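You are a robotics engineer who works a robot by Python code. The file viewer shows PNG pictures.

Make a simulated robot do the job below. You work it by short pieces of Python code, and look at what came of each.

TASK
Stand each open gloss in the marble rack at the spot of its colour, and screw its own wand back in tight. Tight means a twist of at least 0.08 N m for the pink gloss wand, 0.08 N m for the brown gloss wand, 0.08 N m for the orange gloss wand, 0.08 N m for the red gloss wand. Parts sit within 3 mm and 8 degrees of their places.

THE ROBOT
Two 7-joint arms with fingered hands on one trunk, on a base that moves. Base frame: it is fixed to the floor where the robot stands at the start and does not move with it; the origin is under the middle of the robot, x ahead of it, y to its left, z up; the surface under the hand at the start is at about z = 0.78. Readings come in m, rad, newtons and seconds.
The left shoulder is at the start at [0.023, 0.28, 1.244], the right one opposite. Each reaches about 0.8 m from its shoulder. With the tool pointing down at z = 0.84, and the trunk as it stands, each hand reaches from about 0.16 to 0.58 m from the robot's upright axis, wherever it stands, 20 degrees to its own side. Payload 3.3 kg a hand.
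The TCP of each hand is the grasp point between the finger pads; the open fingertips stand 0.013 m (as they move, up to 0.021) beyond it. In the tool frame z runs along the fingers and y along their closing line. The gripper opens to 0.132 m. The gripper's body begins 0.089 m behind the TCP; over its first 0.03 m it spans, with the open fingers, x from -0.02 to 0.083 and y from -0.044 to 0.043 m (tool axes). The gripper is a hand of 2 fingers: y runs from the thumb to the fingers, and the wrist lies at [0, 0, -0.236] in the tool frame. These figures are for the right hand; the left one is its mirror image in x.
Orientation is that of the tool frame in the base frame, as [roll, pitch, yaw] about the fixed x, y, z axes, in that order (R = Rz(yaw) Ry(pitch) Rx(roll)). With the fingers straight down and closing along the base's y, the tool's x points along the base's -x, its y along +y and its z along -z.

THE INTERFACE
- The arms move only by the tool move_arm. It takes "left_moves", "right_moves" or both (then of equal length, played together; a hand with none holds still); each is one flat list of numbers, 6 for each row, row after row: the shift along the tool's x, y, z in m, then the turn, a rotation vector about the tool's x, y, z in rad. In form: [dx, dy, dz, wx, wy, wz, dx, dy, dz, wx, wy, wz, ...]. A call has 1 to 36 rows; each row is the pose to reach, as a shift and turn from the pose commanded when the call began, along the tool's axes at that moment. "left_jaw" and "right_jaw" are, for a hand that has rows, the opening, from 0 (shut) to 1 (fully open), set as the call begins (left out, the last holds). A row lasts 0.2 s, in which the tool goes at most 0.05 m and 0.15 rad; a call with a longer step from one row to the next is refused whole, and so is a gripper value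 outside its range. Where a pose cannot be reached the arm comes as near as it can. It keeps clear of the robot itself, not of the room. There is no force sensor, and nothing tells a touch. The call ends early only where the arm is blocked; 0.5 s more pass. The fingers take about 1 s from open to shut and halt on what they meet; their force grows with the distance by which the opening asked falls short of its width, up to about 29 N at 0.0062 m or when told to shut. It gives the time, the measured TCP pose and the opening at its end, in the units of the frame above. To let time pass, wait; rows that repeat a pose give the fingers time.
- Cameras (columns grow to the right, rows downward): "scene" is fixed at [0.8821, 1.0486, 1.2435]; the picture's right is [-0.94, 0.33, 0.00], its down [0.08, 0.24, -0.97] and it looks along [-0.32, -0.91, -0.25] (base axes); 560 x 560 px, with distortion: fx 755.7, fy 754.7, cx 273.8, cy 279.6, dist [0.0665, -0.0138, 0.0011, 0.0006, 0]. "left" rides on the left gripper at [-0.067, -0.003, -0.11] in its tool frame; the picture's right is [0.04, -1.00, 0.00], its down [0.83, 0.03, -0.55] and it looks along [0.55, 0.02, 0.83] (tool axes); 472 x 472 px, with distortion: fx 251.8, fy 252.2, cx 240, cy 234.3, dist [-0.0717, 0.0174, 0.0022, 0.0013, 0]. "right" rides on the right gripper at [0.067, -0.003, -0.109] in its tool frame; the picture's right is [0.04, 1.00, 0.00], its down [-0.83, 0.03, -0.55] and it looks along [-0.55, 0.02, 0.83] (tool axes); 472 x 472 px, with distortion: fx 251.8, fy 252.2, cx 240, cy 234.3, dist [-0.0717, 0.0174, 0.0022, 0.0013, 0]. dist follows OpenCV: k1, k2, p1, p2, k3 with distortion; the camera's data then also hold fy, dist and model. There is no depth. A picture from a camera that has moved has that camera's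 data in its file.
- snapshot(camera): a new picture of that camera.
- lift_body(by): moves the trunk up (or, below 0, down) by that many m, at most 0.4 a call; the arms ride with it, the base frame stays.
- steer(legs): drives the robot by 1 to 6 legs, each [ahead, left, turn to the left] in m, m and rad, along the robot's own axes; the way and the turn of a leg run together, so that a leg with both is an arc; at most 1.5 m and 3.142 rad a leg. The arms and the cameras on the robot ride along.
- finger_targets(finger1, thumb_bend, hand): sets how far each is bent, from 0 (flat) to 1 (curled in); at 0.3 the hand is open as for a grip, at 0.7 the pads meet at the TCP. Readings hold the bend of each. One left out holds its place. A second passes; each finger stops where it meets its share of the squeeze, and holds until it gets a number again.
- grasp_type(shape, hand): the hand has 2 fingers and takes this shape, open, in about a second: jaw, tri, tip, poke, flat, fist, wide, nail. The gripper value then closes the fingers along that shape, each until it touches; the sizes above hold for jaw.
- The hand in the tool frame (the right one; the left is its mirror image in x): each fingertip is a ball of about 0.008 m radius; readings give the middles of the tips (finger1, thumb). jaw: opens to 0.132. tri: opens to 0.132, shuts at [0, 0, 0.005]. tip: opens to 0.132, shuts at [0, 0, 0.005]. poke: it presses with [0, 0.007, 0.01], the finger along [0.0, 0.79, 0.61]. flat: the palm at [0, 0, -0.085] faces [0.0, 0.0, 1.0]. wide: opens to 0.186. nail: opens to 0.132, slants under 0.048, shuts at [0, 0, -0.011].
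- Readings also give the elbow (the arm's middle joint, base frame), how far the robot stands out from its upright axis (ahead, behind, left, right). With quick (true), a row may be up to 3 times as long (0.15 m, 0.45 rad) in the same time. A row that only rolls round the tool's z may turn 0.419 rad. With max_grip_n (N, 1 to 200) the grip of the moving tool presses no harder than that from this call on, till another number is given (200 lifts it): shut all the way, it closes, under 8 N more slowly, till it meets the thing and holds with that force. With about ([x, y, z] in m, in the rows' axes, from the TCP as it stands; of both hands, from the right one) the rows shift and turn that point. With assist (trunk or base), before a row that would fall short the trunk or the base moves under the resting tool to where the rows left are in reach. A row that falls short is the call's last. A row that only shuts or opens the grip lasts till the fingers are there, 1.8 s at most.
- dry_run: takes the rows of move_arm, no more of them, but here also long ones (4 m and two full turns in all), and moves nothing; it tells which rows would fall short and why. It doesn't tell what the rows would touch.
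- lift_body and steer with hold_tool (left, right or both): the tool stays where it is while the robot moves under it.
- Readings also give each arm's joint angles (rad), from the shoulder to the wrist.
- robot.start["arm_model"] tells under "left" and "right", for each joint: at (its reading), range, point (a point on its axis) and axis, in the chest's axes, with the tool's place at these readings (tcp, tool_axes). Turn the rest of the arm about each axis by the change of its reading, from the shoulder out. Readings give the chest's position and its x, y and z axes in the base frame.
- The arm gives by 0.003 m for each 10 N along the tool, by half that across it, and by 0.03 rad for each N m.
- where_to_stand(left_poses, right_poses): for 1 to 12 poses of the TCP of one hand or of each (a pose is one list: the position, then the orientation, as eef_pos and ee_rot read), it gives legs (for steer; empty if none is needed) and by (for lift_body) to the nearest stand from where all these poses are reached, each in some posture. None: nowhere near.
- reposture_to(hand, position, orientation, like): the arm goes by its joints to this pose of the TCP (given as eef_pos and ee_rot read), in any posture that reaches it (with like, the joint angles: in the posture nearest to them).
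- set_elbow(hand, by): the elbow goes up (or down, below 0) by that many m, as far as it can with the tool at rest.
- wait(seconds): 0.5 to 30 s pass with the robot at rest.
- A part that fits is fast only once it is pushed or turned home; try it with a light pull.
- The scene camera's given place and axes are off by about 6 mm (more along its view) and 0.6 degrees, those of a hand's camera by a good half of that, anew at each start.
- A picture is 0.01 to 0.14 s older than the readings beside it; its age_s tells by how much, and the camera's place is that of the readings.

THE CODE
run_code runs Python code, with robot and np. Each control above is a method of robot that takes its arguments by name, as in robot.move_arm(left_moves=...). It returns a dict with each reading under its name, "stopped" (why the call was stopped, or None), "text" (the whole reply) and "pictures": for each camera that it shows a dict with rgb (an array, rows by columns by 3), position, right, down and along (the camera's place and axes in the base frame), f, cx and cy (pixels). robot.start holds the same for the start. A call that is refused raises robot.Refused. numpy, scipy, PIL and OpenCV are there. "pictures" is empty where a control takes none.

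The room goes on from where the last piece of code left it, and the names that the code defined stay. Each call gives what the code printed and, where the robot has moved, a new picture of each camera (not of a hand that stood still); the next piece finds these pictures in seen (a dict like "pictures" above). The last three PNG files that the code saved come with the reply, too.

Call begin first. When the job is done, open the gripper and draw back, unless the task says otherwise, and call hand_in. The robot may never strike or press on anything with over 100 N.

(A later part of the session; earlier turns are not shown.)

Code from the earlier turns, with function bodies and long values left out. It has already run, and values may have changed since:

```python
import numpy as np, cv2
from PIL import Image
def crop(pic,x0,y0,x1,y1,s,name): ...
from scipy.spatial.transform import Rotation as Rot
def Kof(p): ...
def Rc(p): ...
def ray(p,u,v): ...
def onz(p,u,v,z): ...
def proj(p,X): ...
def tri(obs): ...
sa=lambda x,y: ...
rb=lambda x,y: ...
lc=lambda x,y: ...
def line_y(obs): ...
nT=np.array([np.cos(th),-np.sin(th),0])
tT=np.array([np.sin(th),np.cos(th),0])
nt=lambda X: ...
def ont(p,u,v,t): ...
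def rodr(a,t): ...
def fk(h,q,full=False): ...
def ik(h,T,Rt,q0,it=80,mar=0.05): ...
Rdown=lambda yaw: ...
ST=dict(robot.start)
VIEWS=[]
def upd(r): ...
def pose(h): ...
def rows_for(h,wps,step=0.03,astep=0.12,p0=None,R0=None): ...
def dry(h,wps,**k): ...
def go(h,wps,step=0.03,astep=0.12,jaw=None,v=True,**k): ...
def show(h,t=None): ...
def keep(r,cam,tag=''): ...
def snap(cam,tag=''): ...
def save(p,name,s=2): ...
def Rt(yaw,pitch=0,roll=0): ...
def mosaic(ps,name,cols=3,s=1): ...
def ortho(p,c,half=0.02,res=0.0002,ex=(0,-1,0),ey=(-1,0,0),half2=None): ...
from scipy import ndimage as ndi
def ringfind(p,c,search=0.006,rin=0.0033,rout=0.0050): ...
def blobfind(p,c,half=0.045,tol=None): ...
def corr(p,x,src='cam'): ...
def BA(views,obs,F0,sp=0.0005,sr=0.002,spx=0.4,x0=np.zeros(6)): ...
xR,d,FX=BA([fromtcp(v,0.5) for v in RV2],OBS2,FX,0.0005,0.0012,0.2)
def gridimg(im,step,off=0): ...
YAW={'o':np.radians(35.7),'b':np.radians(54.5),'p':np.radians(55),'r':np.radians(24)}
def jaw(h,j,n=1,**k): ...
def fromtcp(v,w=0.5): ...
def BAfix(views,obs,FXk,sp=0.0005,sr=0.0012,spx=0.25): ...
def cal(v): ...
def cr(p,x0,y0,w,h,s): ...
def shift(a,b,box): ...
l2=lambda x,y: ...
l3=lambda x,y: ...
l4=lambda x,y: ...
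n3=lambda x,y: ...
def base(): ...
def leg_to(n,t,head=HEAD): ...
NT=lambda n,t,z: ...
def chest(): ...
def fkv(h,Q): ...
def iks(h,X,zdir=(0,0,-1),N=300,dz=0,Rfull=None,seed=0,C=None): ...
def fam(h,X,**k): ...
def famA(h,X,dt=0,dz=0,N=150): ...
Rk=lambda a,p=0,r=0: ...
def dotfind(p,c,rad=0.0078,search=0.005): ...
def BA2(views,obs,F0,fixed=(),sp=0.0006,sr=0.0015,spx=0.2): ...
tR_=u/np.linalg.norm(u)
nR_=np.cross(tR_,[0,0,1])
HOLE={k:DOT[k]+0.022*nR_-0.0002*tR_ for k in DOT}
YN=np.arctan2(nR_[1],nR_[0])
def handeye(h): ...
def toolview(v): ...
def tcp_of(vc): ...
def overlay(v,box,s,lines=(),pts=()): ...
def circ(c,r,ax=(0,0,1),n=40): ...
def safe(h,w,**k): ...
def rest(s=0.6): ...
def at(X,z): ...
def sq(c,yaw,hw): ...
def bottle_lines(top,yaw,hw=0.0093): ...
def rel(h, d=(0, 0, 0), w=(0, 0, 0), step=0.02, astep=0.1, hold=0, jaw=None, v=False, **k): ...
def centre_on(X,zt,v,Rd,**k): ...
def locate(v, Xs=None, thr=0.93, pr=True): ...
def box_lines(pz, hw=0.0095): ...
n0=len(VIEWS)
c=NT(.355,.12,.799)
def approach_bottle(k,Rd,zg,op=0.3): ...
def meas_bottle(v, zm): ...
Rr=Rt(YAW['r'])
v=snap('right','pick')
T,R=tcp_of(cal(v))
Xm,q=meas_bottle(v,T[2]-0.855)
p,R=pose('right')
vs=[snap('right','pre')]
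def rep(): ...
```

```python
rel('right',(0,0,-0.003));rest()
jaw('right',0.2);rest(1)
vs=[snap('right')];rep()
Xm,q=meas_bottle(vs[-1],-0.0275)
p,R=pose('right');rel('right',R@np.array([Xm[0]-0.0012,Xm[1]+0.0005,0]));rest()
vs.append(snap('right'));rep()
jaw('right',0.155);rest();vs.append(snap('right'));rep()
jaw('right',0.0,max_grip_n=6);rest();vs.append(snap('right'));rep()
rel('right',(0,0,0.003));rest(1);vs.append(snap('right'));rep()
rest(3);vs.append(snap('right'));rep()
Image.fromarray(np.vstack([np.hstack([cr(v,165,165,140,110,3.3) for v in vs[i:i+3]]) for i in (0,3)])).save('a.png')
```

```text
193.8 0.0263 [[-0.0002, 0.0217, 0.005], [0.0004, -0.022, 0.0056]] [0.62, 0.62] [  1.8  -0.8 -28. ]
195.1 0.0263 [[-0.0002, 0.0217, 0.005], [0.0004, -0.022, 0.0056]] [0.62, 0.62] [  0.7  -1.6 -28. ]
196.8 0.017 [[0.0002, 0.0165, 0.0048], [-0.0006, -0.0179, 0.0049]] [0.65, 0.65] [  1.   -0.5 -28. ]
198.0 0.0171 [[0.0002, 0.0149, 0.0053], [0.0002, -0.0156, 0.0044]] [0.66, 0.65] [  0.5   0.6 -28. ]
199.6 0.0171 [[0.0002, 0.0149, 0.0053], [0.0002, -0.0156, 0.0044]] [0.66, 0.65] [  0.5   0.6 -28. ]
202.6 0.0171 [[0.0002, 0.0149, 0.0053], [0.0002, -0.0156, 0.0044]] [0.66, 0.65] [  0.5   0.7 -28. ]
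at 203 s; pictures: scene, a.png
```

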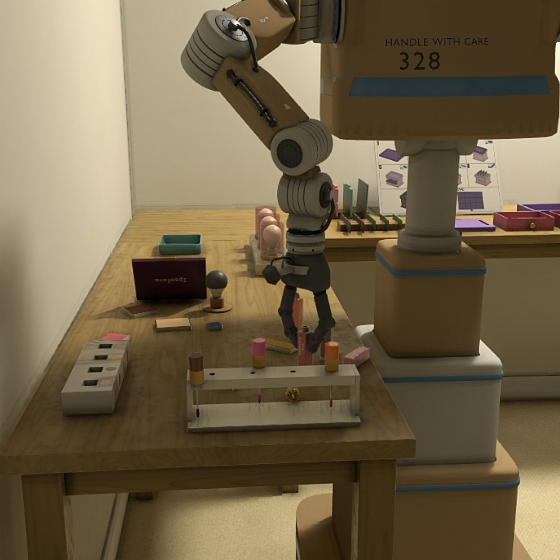

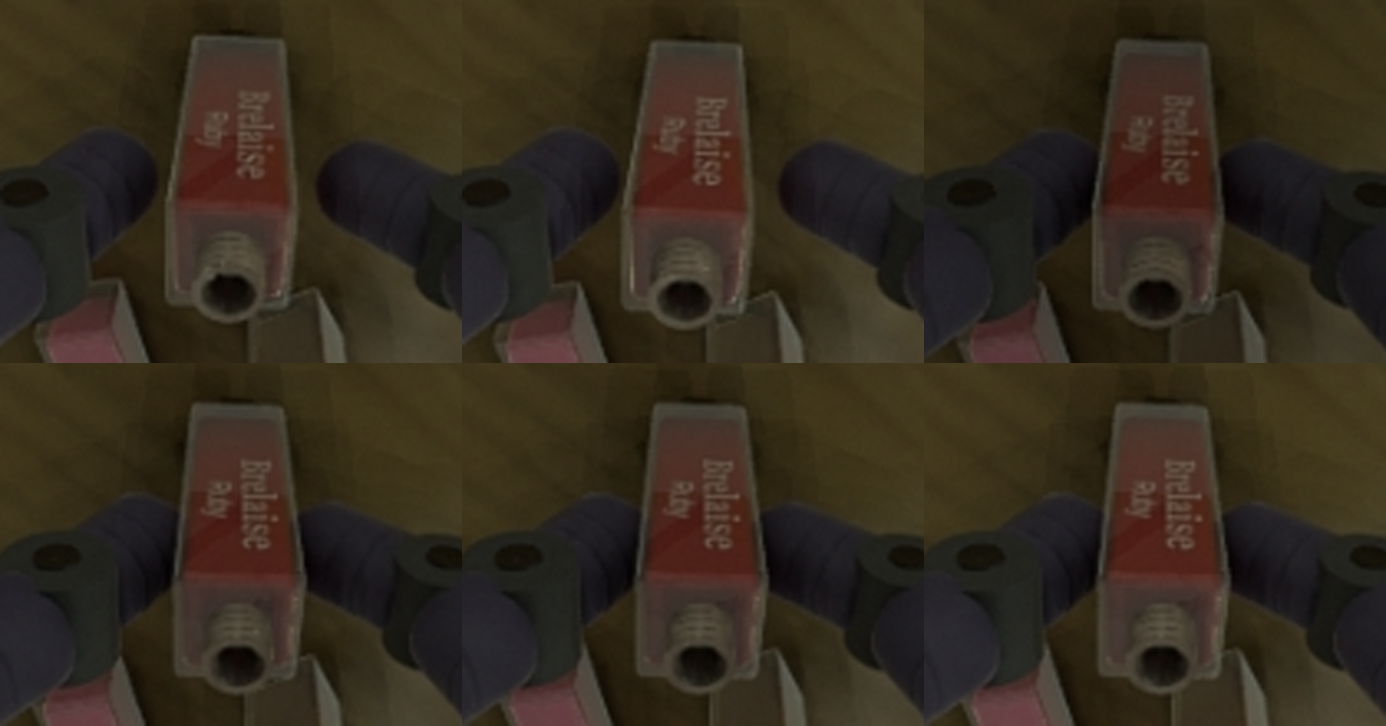

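```python
def held(zm,ref=None,tol=0.0025):
    v=snap('right','held');X,q=meas_bottle(v,zm)
    print('  t',ST['time_s'],'w',ST['right_gripper_width'],'tips',np.round(np.ravel(ST['right_fingertips'])*1e3,1),'mouth',np.round(X*1e3,1),'%.2f'%q)
    if ref is not None: assert q>0.7 and np.linalg.norm(X-ref)<tol and ST['right_gripper_width']>0.01,'moved in hand'
    return v,X
v,ref=held(-0.028);vs=[v]
rel('right',(0,0,0.012),step=0.006);vs.append(held(-0.028,ref)[0])
p,R=pose('right')
for w in [(NT(.48,.125,.843),None),(NT(.54,.115,.845),Rk(0)),(NT(.61,.10,.85),Rk(-45)),(NT(.67,.09,.865),Rk(-90))]:
    safe('right',[w],step=0.008,astep=0.06);vs.append(held(-0.028,ref)[0])
Image.fromarray(np.vstack([np.hstack([cr(v,165,165,140,110,3.3) for v in vs[i:i+3]]) for i in (0,3)])).save('a.png')
```

```text
t 202.6 w 0.0171 tips [  0.2  14.9   5.3   0.2 -15.6   4.4] mouth [  0.5   0.6 -28. ] 0.95
  t 203.6 w 0.0171 tips [  0.2  14.9   5.3   0.2 -15.6   4.4] mouth [  0.5   0.6 -28. ] 0.96
right [ 0.4949 -0.0096  0.8418] [-3.138  0.003  0.417] w 0.0171 q [ 1.36  0.7  -2.15  1.6  -0.85 -0.18 -1.37]  perr(mm) [-1.  -0.9 -1.2]
  t 205.4 w 0.0171 tips [  0.2  14.9   5.3   0.2 -15.6   4.4] mouth [  0.5   0.6 -28. ] 0.94
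right [ 0.5545 -0.0336  0.845 ] [-3.14  -0.001 -0.261] w 0.0171 q [ 1.31  0.88 -2.04  1.57 -0.89 -0.17 -0.9 ]  perr(mm) [3.5 0.9 0. ] rerr [ 0.001 -0.001  0.004]
  t 208.3 w 0.0171 tips [  0.2  14.9   5.3   0.2 -15.6   4.4] mouth [  0.5   0.6 -28. ] 0.94
right [ 0.6112 -0.0681  0.8508] [-3.141 -0.003 -1.051] w 0.0171 q [ 1.22  1.07 -1.9   1.53 -0.92 -0.15 -0.34]  perr(mm) [-3.2 -0.4  0.8] rerr [-0.002 -0.002 -0.   ]
  t 211.4 w 0.0171 tips [  0.2  14.9   5.3   0.2 -15.6   4.4] mouth [  0.5   0.5 -28. ] 0.94
right [ 0.6702 -0.0928  0.8648] [ 3.141  0.001 -1.839] w 0.0171 q [ 1.15  1.19 -1.76  1.42 -0.97 -0.07  0.24]  perr(mm) [ 0.7  0.7 -0.2] rerr [ 0.001  0.    -0.003]
  t 214.7 w 0.0171 tips [  0.2  14.9   5.3   0.2 -15.6   4.4] mouth [  0.6   0.5 -28. ] 0.94
at 215 s; pictures: scene, right, a.png
```

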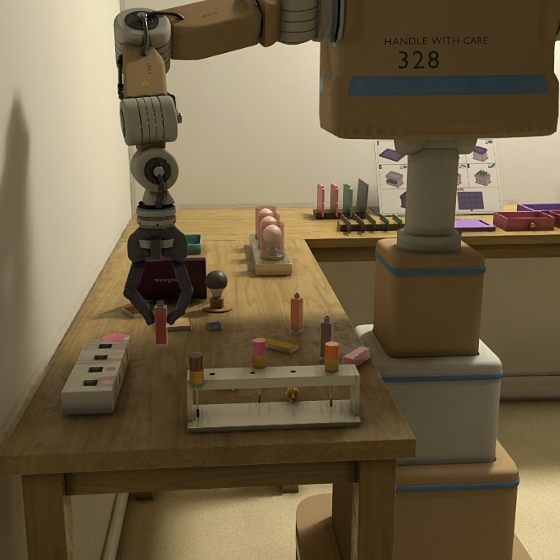

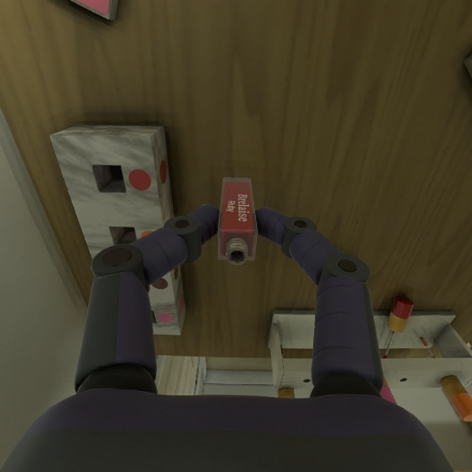

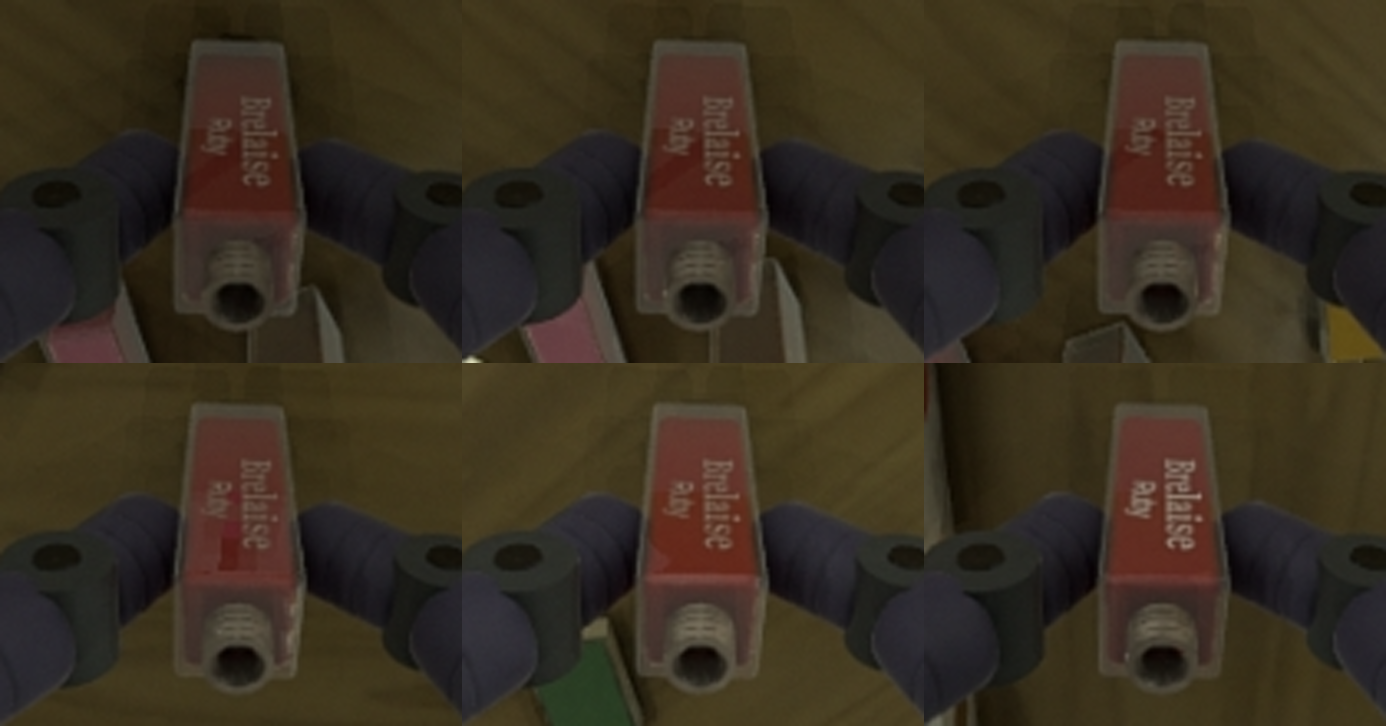

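```python
safe('right',[(NT(.69,.088,.876),Rk(-90)),(at(HOLE['r'],.874),Rk(-90))],step=0.008);rest()
v0,_=held(-0.028,ref)
v=locate(v0);T,R=tcp_of(v);print(T,(T-HOLE['r'])@nR_,(T-HOLE['r'])@tR_,Rot.from_matrix(R@Rk(-90).T).as_rotvec())
def zoom(v,box,s,name,lines=(),pts=(),gain=1.0):
    im=overlay(v,box,s,lines,pts);raw=cr(v,*box,s)
    out=np.hstack([np.clip(raw.astype(float)*gain,0,255).astype(np.uint8),np.clip(im.astype(float)*gain,0,255).astype(np.uint8)]);Image.fromarray(out).save(name)
pz=np.array([-0.0003,0.0005,-0.0275,0.022,0,0])
zoom(toolview(v),(200,135,75,135),9,'a.png',box_lines(pz)+[(sq(HOLE['r'],YN,0.0102)-T)@R],gain=1.5)
```

```text
right [ 0.7554 -0.1217  0.8743] [ 3.14  0.   -1.83] w 0.0171 q [ 1.24  1.19 -1.89  1.07 -0.94  0.18 -0.04]  perr(mm) [-0.9 -0.8  0.3] rerr [0.    0.002 0.006]
  t 218.2 w 0.0171 tips [  0.2  14.9   5.3   0.2 -15.6   4.4] mouth [  0.6   0.6 -28. ] 0.94
px rms 0.04
spots ['r', 'b', 'p'] corr [ 0.4  1.1  1.3 -0.   0.  -0. ]
[ 0.7557 -0.12    0.8736] -0.000860565188564683 0.0007109191827392509 [0.0012 0.0009 0.0063]
at 218 s; pictures: scene, right, a.png
```

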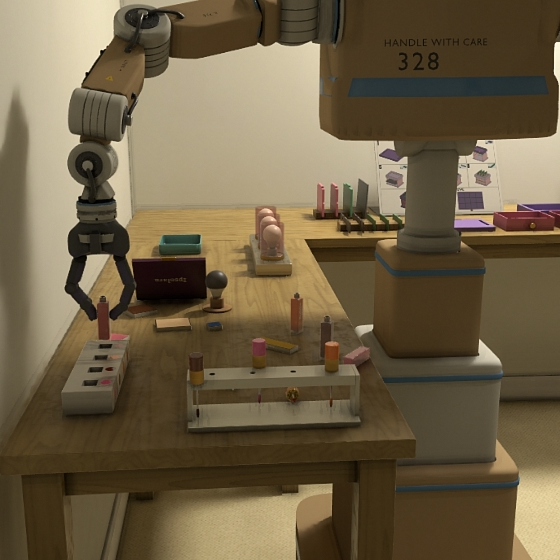

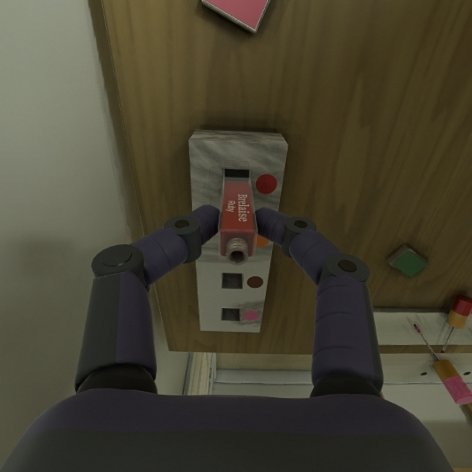

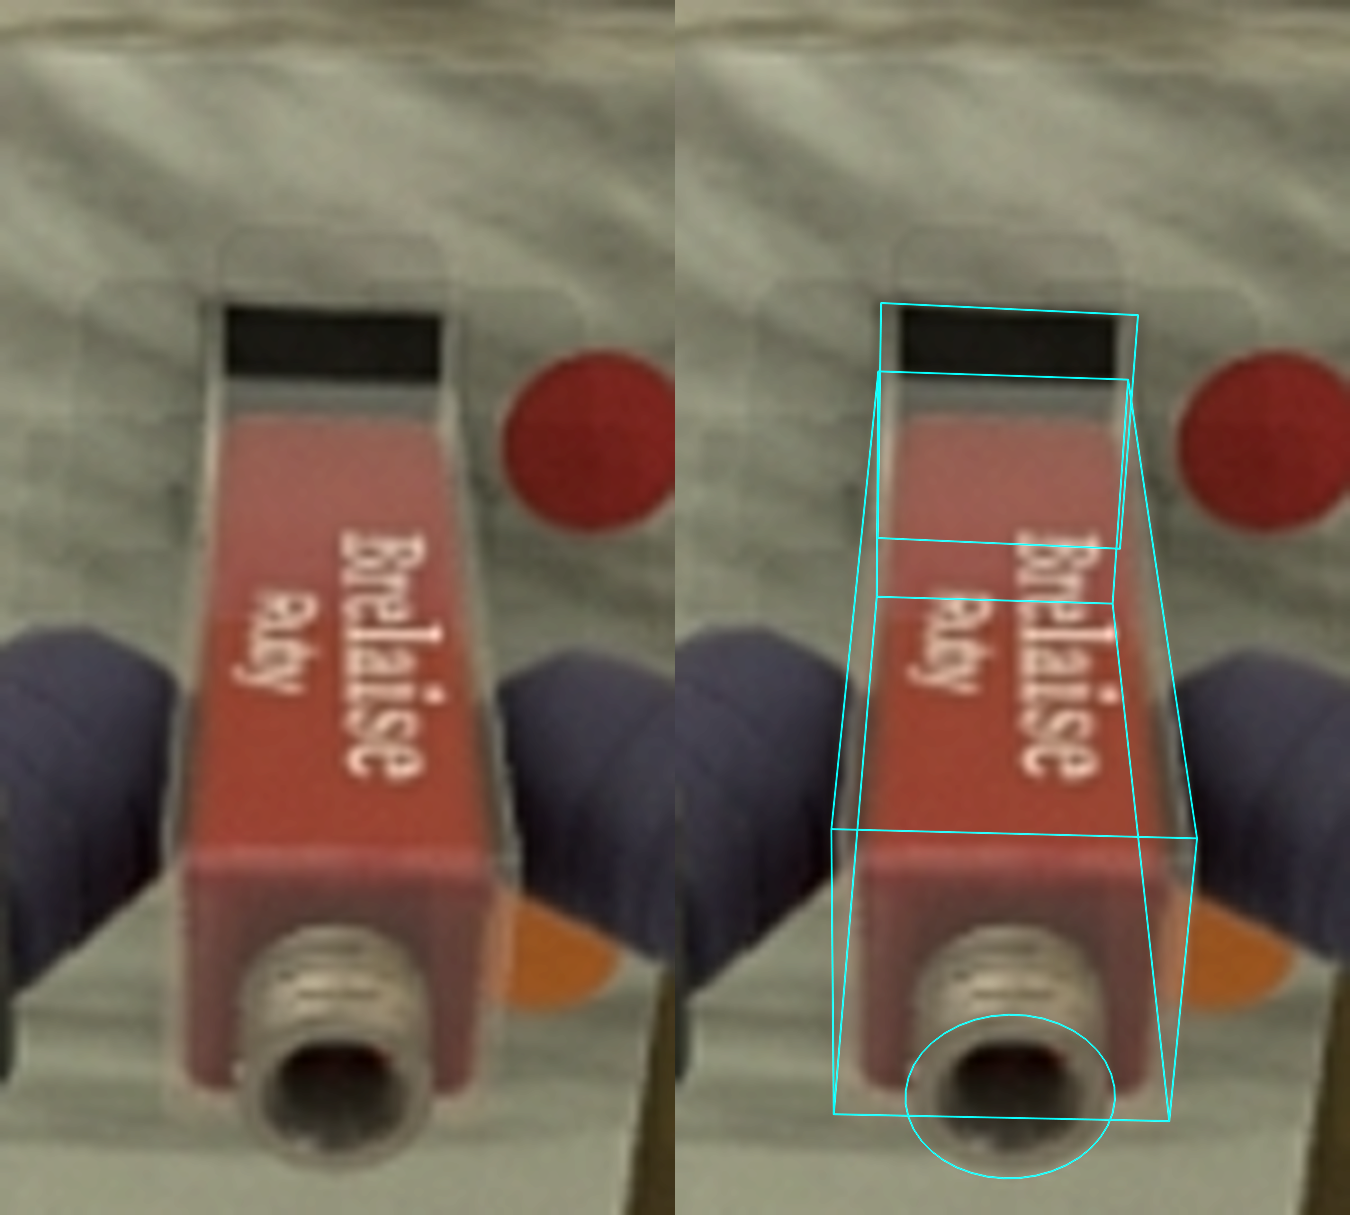

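```python
pz=np.array([0.0,0.0005,-0.027,0.022,-0.006,0])
def bottle_world(v,pz):
    T,R=tcp_of(v);Rb=R@Rot.from_rotvec(pz[3:]).as_matrix();m=T+R@pz[:3];return m+Rb[:,2]*0.075,Rb
def align(v,pz,k,zb,Rd=None,do=True,**kw):
    Rd=Rk(-90) if Rd is None else Rd
    T,R=tcp_of(v);b,Rb=bottle_world(v,pz);dR=Rd@Rb.T;w=Rot.from_matrix(dR).as_rotvec()
    T2=at(HOLE[k],zb)+dR@(T-b)
    print('foot off (n,t) mm',np.round([(b-HOLE[k])@nR_*1e3,(b-HOLE[k])@tR_*1e3],2),'foot z %.4f'%b[2],'tilt',np.round(-w,3))
    if do: rel('right',T2-T,w,**kw)
def look(k,pz,box=(200,135,75,135),s=9,name='a.png',gain=1.5):
    v=locate(snap('right','ins'));T,R=tcp_of(v)
    zoom(toolview(v),box,s,name,box_lines(pz,0.0092)+[(sq(HOLE[k],YN,0.0102)-T)@R],gain=gain);return v
align(v,pz,'r',0.8205,step=0.004);rest()
v=look('r',pz);align(v,pz,'r',0.818,step=0.004);rest()
v=look('r',pz);align(v,pz,'r',0.818,do=False)
```

```text
foot off (n,t) mm [0.23 1.21] foot z 0.8256 tilt [ 0.001 -0.022  0.006]
px rms 0.04
spots ['r', 'b', 'p'] corr [ 0.1 -0.7  0.9  0.1  0.2 -0.3]
foot off (n,t) mm [ 0.03 -0.55] foot z 0.8204 tilt [-0.004 -0.002  0.001]
px rms 0.04
spots ['r', 'b', 'p'] corr [-0.3  0.1  0.8  0.   0.1 -0.1]
foot off (n,t) mm [-1.29 -0.62] foot z 0.8180 tilt [ 0.004  0.003 -0.005]
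at 221 s; pictures: scene, right, a.png
```

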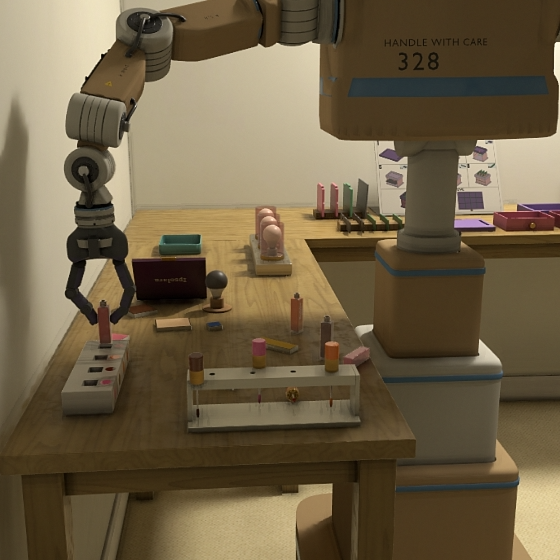

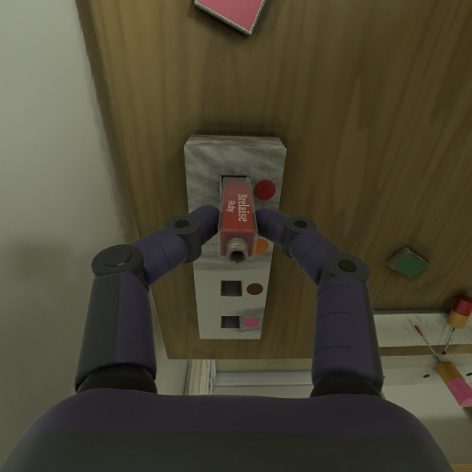

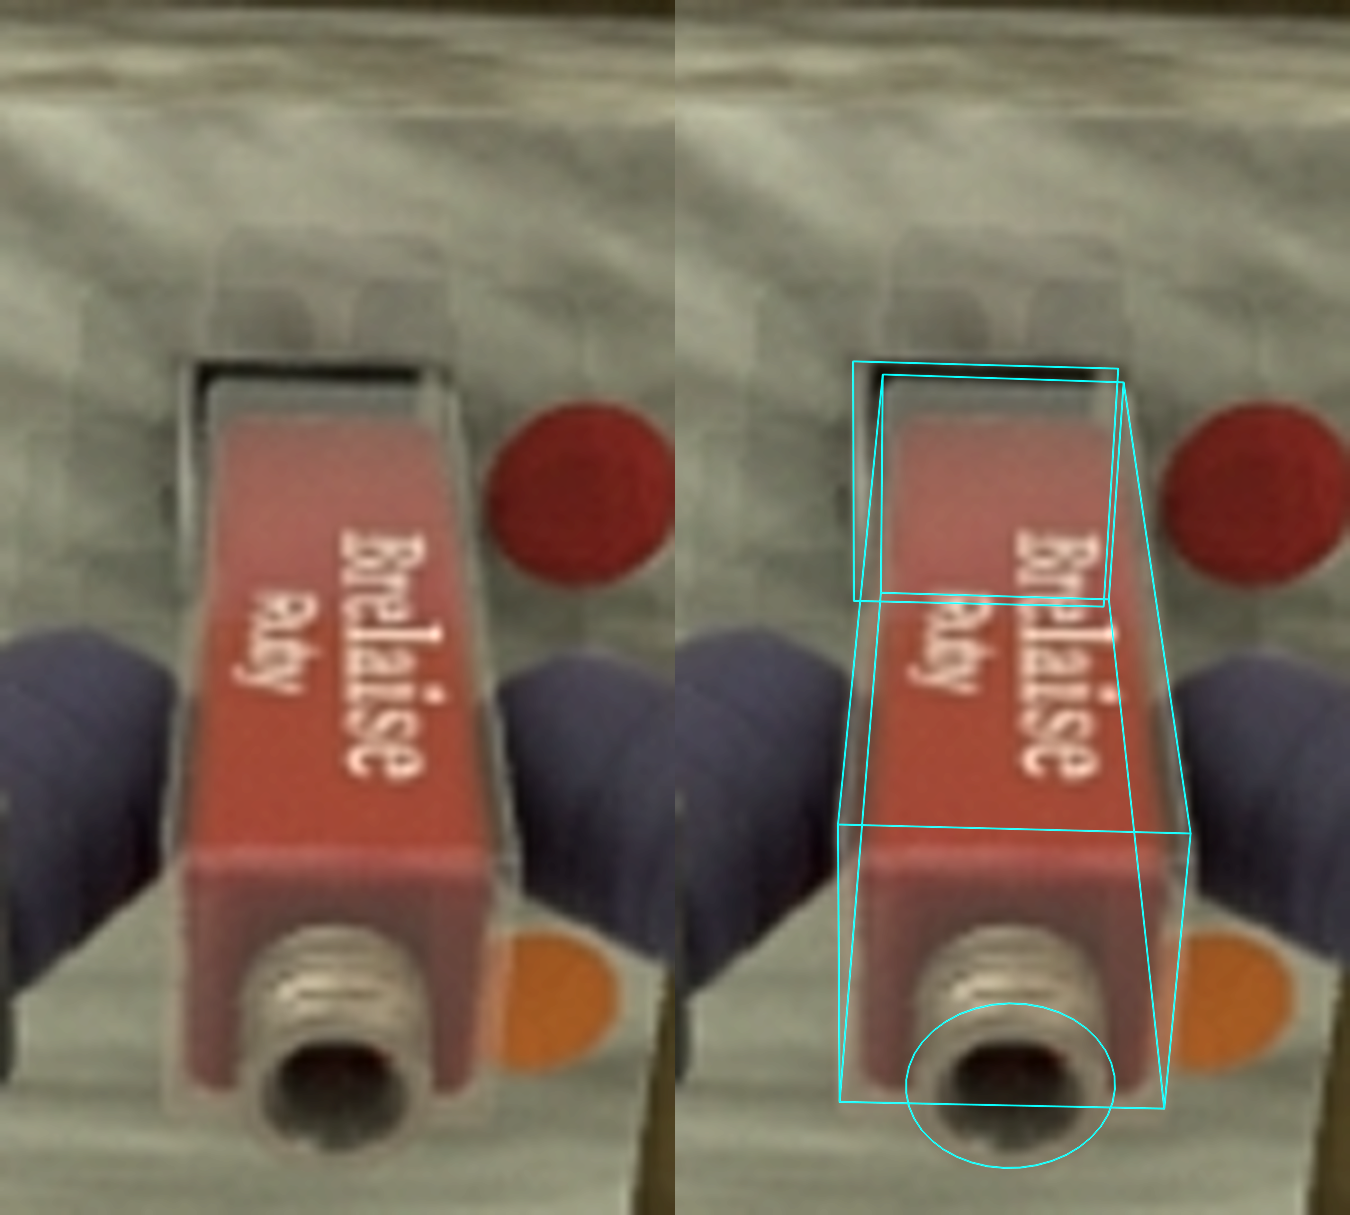

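```python
def foot(k,pz,pr=True):
    v=locate(snap('right','ins'),pr=False);b,Rb=bottle_world(v,pz);e=b-HOLE[k]
    if pr: print('  foot off (n,t) mm',np.round([e@nR_*1e3,e@tR_*1e3],2),'z %.4f'%b[2],'tilt',np.round(Rot.from_matrix(Rb@Rk(-90).T).as_rotvec(),3),'q',np.round(ST['right_joint angles'],3))
    return v,b,e
_BA2=BA2
def BA2(*a,**k):
    import io,contextlib
    with contextlib.redirect_stdout(io.StringIO()): return _BA2(*a,**k)
for i in range(6):
    v,b,e=foot('r',pz)
    if np.abs([e@nR_,e@tR_]).max()<0.0004: break
    rel('right',-0.8*e*[1,1,0]);rest(0.5)
else: raise RuntimeError('not centred')
rel('right',(0,0,-0.005),step=0.0015);rest(0.5)
v,b,e=foot('r',pz);held(-0.028);v=look('r',pz)
```

```text
foot off (n,t) mm [-1.29 -0.62] z 0.8180 tilt [ 0.004  0.003 -0.005] q [ 1.204  1.168 -1.892  1.011 -0.925  0.229 -0.054]
  foot off (n,t) mm [ 0.75 -0.1 ] z 0.8180 tilt [ 0.003  0.004 -0.004] q [ 1.204  1.162 -1.895  0.995 -0.925  0.239 -0.063]
  foot off (n,t) mm [ 0.01 -0.19] z 0.8180 tilt [ 0.003  0.003 -0.004] q [ 1.204  1.162 -1.894  0.998 -0.925  0.236 -0.059]
  foot off (n,t) mm [0.99 0.45] z 0.8136 tilt [ 0.004  0.003 -0.004] q [ 1.19   1.148 -1.895  0.974 -0.913  0.248 -0.063]
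  t 225.1 w 0.0171 tips [  0.2  14.9   5.3   0.2 -15.6   4.4] mouth [  0.4   0.4 -28. ] 0.95
spots ['r', 'b', 'p'] corr [ 0.6  0.   0.8  0.1 -0.1  0.2]
at 225 s; pictures: scene, right, a.png
```

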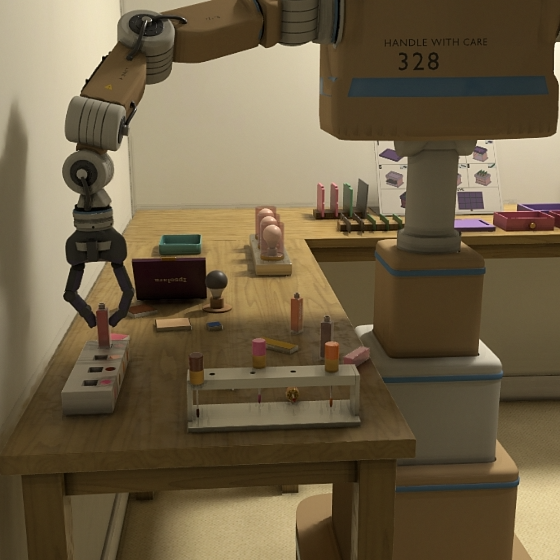

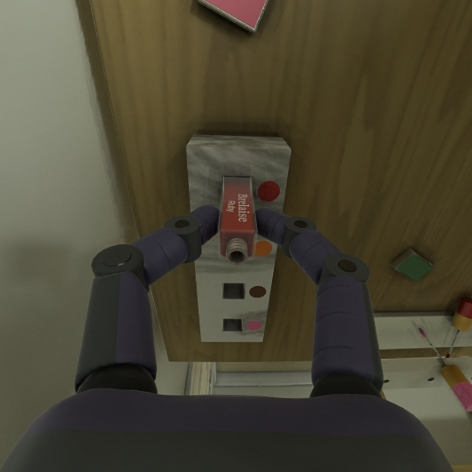

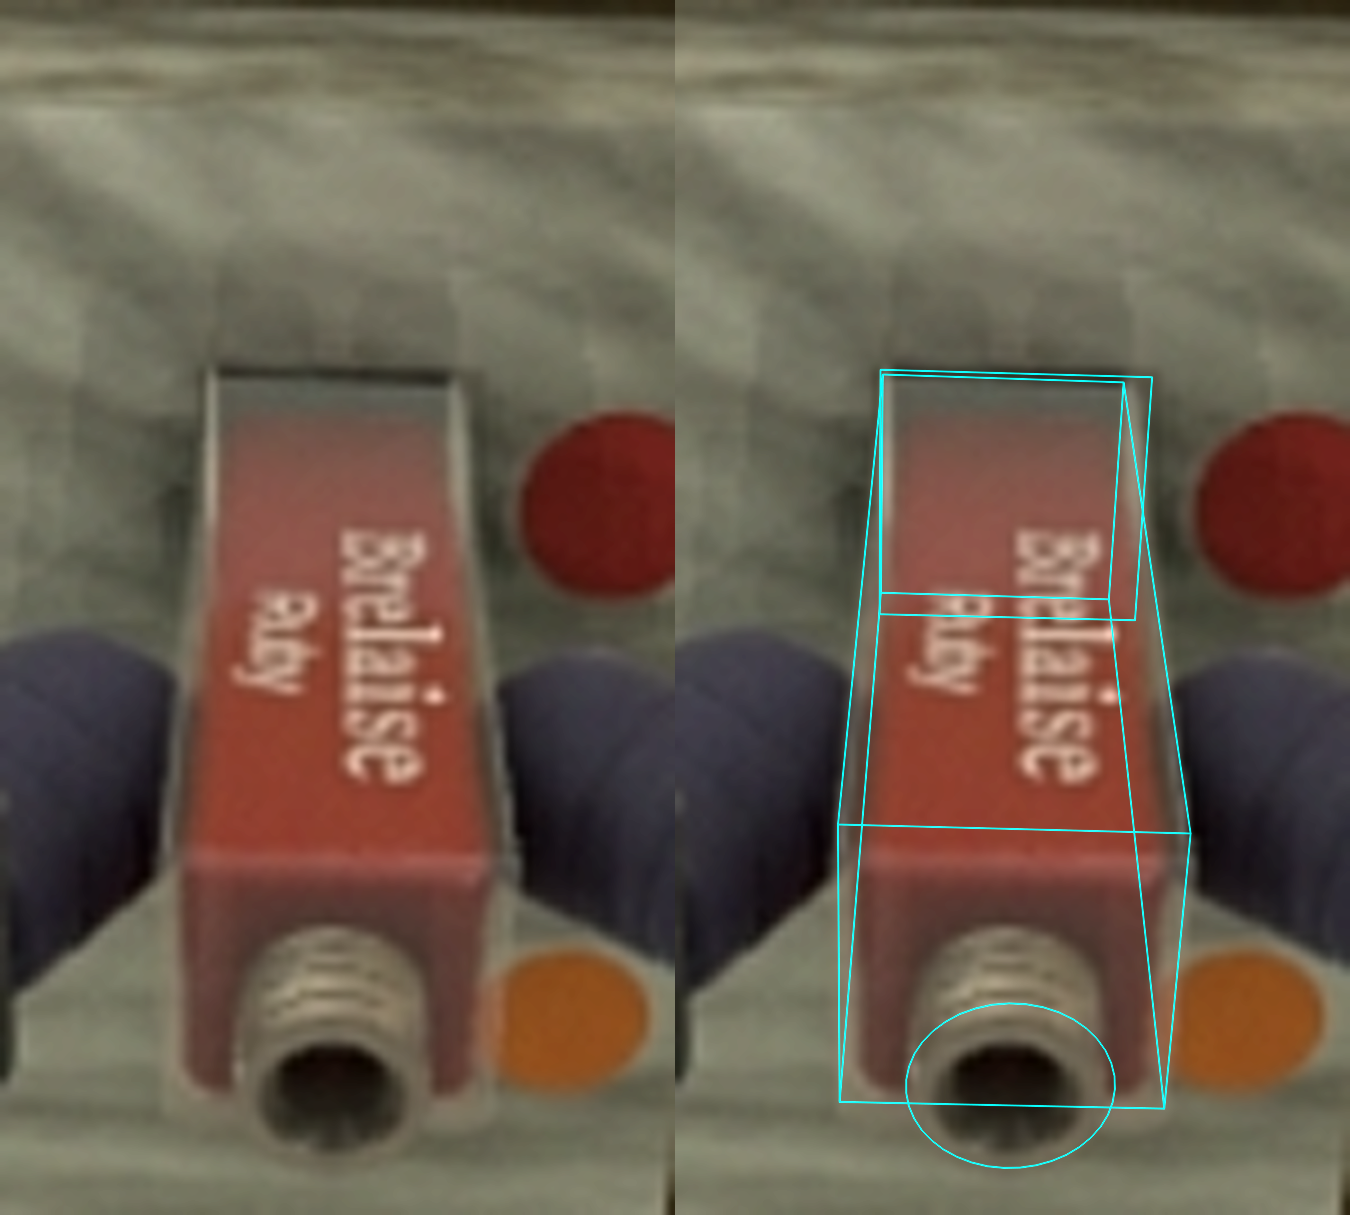

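```python
def lower(k,pz,zend,zm,ref,dz=0.005):
    for i in range(10):
        v,b,e=foot(k,pz);X,q=meas_bottle(VIEWS[-1],zm);print('   mouth',np.round(X*1e3,1),ST['right_gripper_width'])
        assert np.linalg.norm(X-ref)<0.002,'bottle moved in the hand'
        if b[2]<zend+0.0006: break
        rel('right',-0.6*e*[1,1,0]+[0,0,-min(dz,b[2]-zend)],step=0.002);rest(0.5)
lower('r',pz,0.793,-0.028,ref)
v=look('r',pz)
```

```text
foot off (n,t) mm [0.94 0.43] z 0.8136 tilt [ 0.004  0.003 -0.004] q [ 1.19   1.148 -1.895  0.974 -0.913  0.248 -0.063]
   mouth [  0.4   0.4 -28. ] 0.0171
  foot off (n,t) mm [-0.64 -0.01] z 0.8085 tilt [ 0.003  0.003 -0.004] q [ 1.173  1.14  -1.894  0.969 -0.897  0.248 -0.056]
   mouth [  0.7   0.8 -28. ] 0.0171
  foot off (n,t) mm [0.06 0.15] z 0.8044 tilt [ 0.003  0.004 -0.004] q [ 1.161  1.129 -1.894  0.948 -0.887  0.258 -0.059]
   mouth [  0.6   0.6 -28. ] 0.0171
  foot off (n,t) mm [ 0.29 -0.09] z 0.7989 tilt [ 0.004  0.003 -0.004] q [ 1.141  1.114 -1.895  0.923 -0.871  0.269 -0.059]
   mouth [  0.6   0.6 -28. ] 0.0171
  foot off (n,t) mm [-0.92 -0.87] z 0.7943 tilt [ 0.002  0.004 -0.004] q [ 1.124  1.105 -1.894  0.915 -0.857  0.271 -0.054]
   mouth [  0.7   1.  -28. ] 0.0166
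  foot off (n,t) mm [-0.47  0.37] z 0.7921 tilt [ 0.003  0.004 -0.004] q [ 1.119  1.093 -1.895  0.892 -0.852  0.281 -0.058]
   mouth [  0.5   0.7 -28. ] 0.0166
spots ['o', 'b', 'p'] corr [ 0.5 -0.2  0.5  0.   0.1 -0.1]
at 232 s; pictures: scene, right, a.png
```

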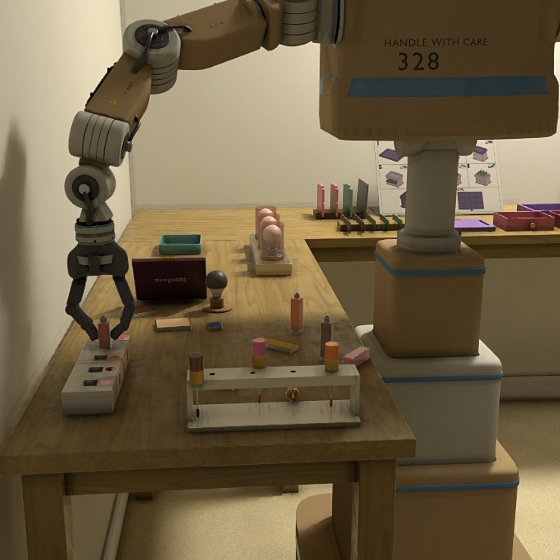

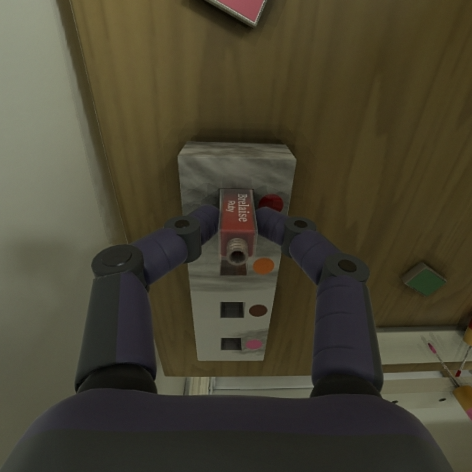

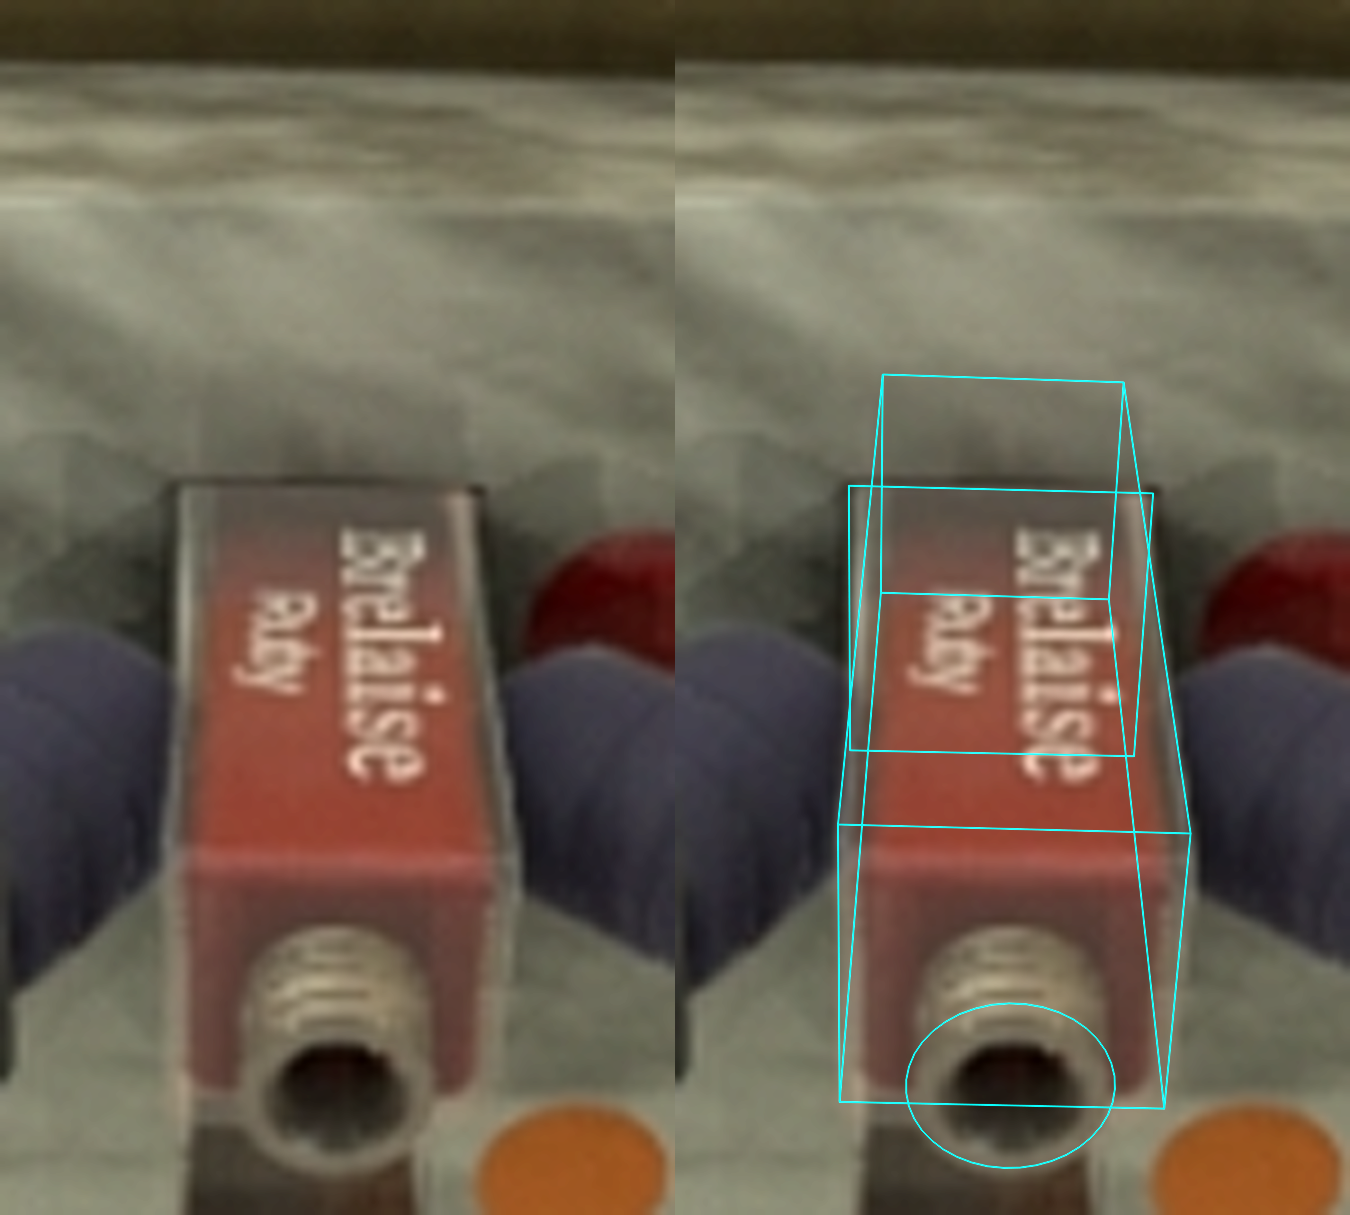

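```python
jaw('right',0.26);rest(1)
v1=locate(snap('right'));print(meas_bottle(VIEWS[-1],-0.028))
rel('right',(0,0,0.06),step=0.015);rest()
v2=locate(snap('right'))
p,R=pose('right');safe('right',[(p+0.0*tR_,Rk(-160))]);rest()
v3=locate(snap('right'))
def mouth3d(k,vs,z0=0.867):
    ob=[]
    for v in vs:
        uv,q,X=ringfind(v,at(HOLE[k],z0));print('  ring %.2f'%q,end='')
        if q>0.8: ob.append((v,*uv))
    X,e=tri(ob);print(' mouth',X,'off hole (n,t) mm',np.round([(X-HOLE[k])@nR_*1e3,(X-HOLE[k])@tR_*1e3],2),e);return X
MOUTH={'r':mouth3d('r',[v1,v2,v3])}
```

```text
spots ['o', 'b', 'p'] corr [ 0.5 -0.1  0.6 -0.   0.2 -0.2]
(array([ 0.0021,  0.0009, -0.028 ]), np.float32(0.9424112))
spots ['r', 'o', 'b', 'p'] corr [ 0.3 -0.9  0.  -0.1  0.4 -0.7]
right [ 0.758  -0.1201  0.9008] [ 3.141  0.    -3.053] w 0.0348 q [ 1.14  1.25 -1.59  1.1  -1.12  0.07  1.09]  perr(mm) [ 1.1  1.6 -0.1] rerr [0.001 0.    0.005]
spots ['o', 'b', 'p'] corr [ 0.8 -0.4  0.9  0.  -0.2  0.3]
  ring 0.94  ring 0.92  ring 0.91 mouth [ 0.7558 -0.1204  0.8657] off hole (n,t) mm [-0.61  0.39] [0.0002, 0.0001, 0.0002]
at 239 s; pictures: scene, right
```

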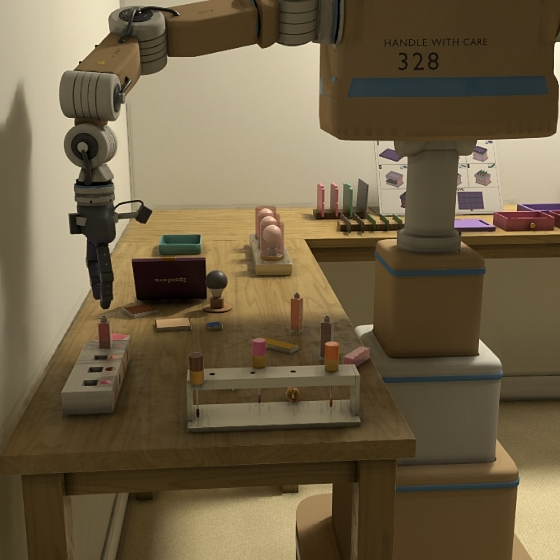

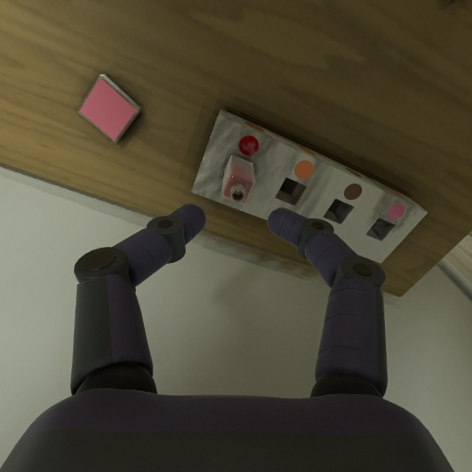

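```python
safe('right',[(NT(.72,.1,.95),Rk(-90)),(NT(.55,.12,.95),Rk(-40)),(NT(.46,.08,.94),Rk(-20))])
def drive(t,n=0.157):
    r=upd(robot.steer(legs=[leg_to(n,t)]));print('base',nt(np.r_[base()[:2],0]),base());rest(0.5)
drive(-0.128)
def bottle_fit(v,zm0):
    # mouth ring + front bottom edge give the upright bottle's place in the tool frame
    tv=toolview(v);X,q=meas_bottle(v,zm0);uv=proj(tv,X)
    best=None;g=np.asarray(v['rgb']).astype(np.float32).mean(2)
    zs=np.arange(zm0-0.004,zm0+0.004,0.0002);sc=[]
    for z in zs:
        m=onz(tv,*uv,z);pts=np.array([m+[0.0093,y,0.075] for y in np.linspace(-.006,.006,9)]);u=proj(tv,pts)
        f=lambda dv:ndi.map_coordinates(g,[u[:,1]+dv,u[:,0]],order=3).mean()
        sc.append(f(0.6)-f(-0.6))
    z=zs[np.argmax(sc)];return onz(tv,*uv,z),q,max(sc)
for v in [x_ for x_ in VIEWS if x_['tag']=='pre']: print(bottle_fit(v,-0.014 if v['tp'][2]>0.835 else -0.028),v['tp'])
Rb_=Rt(YAW['b']-np.pi/2)
safe('right',[(NT(.43,.14,.92),Rb_)])
X=approach_bottle('b',Rb_,0.835,0.28)
v=snap('right','pre');Xm,q,s=bottle_fit(v,-0.020);print(Xm,q,s)
zoom(toolview(v),(195,150,85,130),8,'a.png',box_lines(np.r_[Xm,0,0,0],0.0092),gain=2)
```

```text
right [ 0.4652 -0.0471  0.9365] [-3.139 -0.007 -0.621] w 0.0348 q [ 1.43  0.86 -1.86  2.05 -1.26 -0.27 -0.05]  perr(mm) [ 0.6 -0.4 -3.5] rerr [-0.002 -0.007 -0.007]
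base [ 0.1546 -0.1292  0.    ] [ 0.1142 -0.166   1.308 ]
(array([-0.0015, -0.0003, -0.0102]), np.float32(0.94214433), np.float32(32.61748)) [0.3926 0.0299 0.8407]
(array([-0.0003, -0.0008, -0.0248]), np.float32(0.95835733), np.float32(35.241043)) [0.4595 0.0074 0.8283]
right [0.453  0.0175 0.9209] [ 3.141  0.001 -0.624] w 0.0348 q [ 1.35  0.79 -1.88  2.15 -1.26 -0.39  0.12]  perr(mm) [ 1.2 -1.7  0.9] rerr [ 0.     0.001 -0.004]
right [ 0.4029 -0.0359  0.8986] [-3.141  0.002 -0.615] w 0.0367 q [ 1.29  0.62 -2.01  2.3  -1.26 -0.58  0.43]  perr(mm) [-0.6 -0.9 -1.4] rerr [0.002 0.001 0.005]
[ 0.4059 -0.035   0.855 ] 0.8953033
shift mm [  3.4  -0.1 -64.2] turn [-0.0013 -0.001  -0.0048]
[-0.0023  0.0009 -0.0182] 0.93124634 32.17509
at 251 s; pictures: scene, right, left, a.png
```

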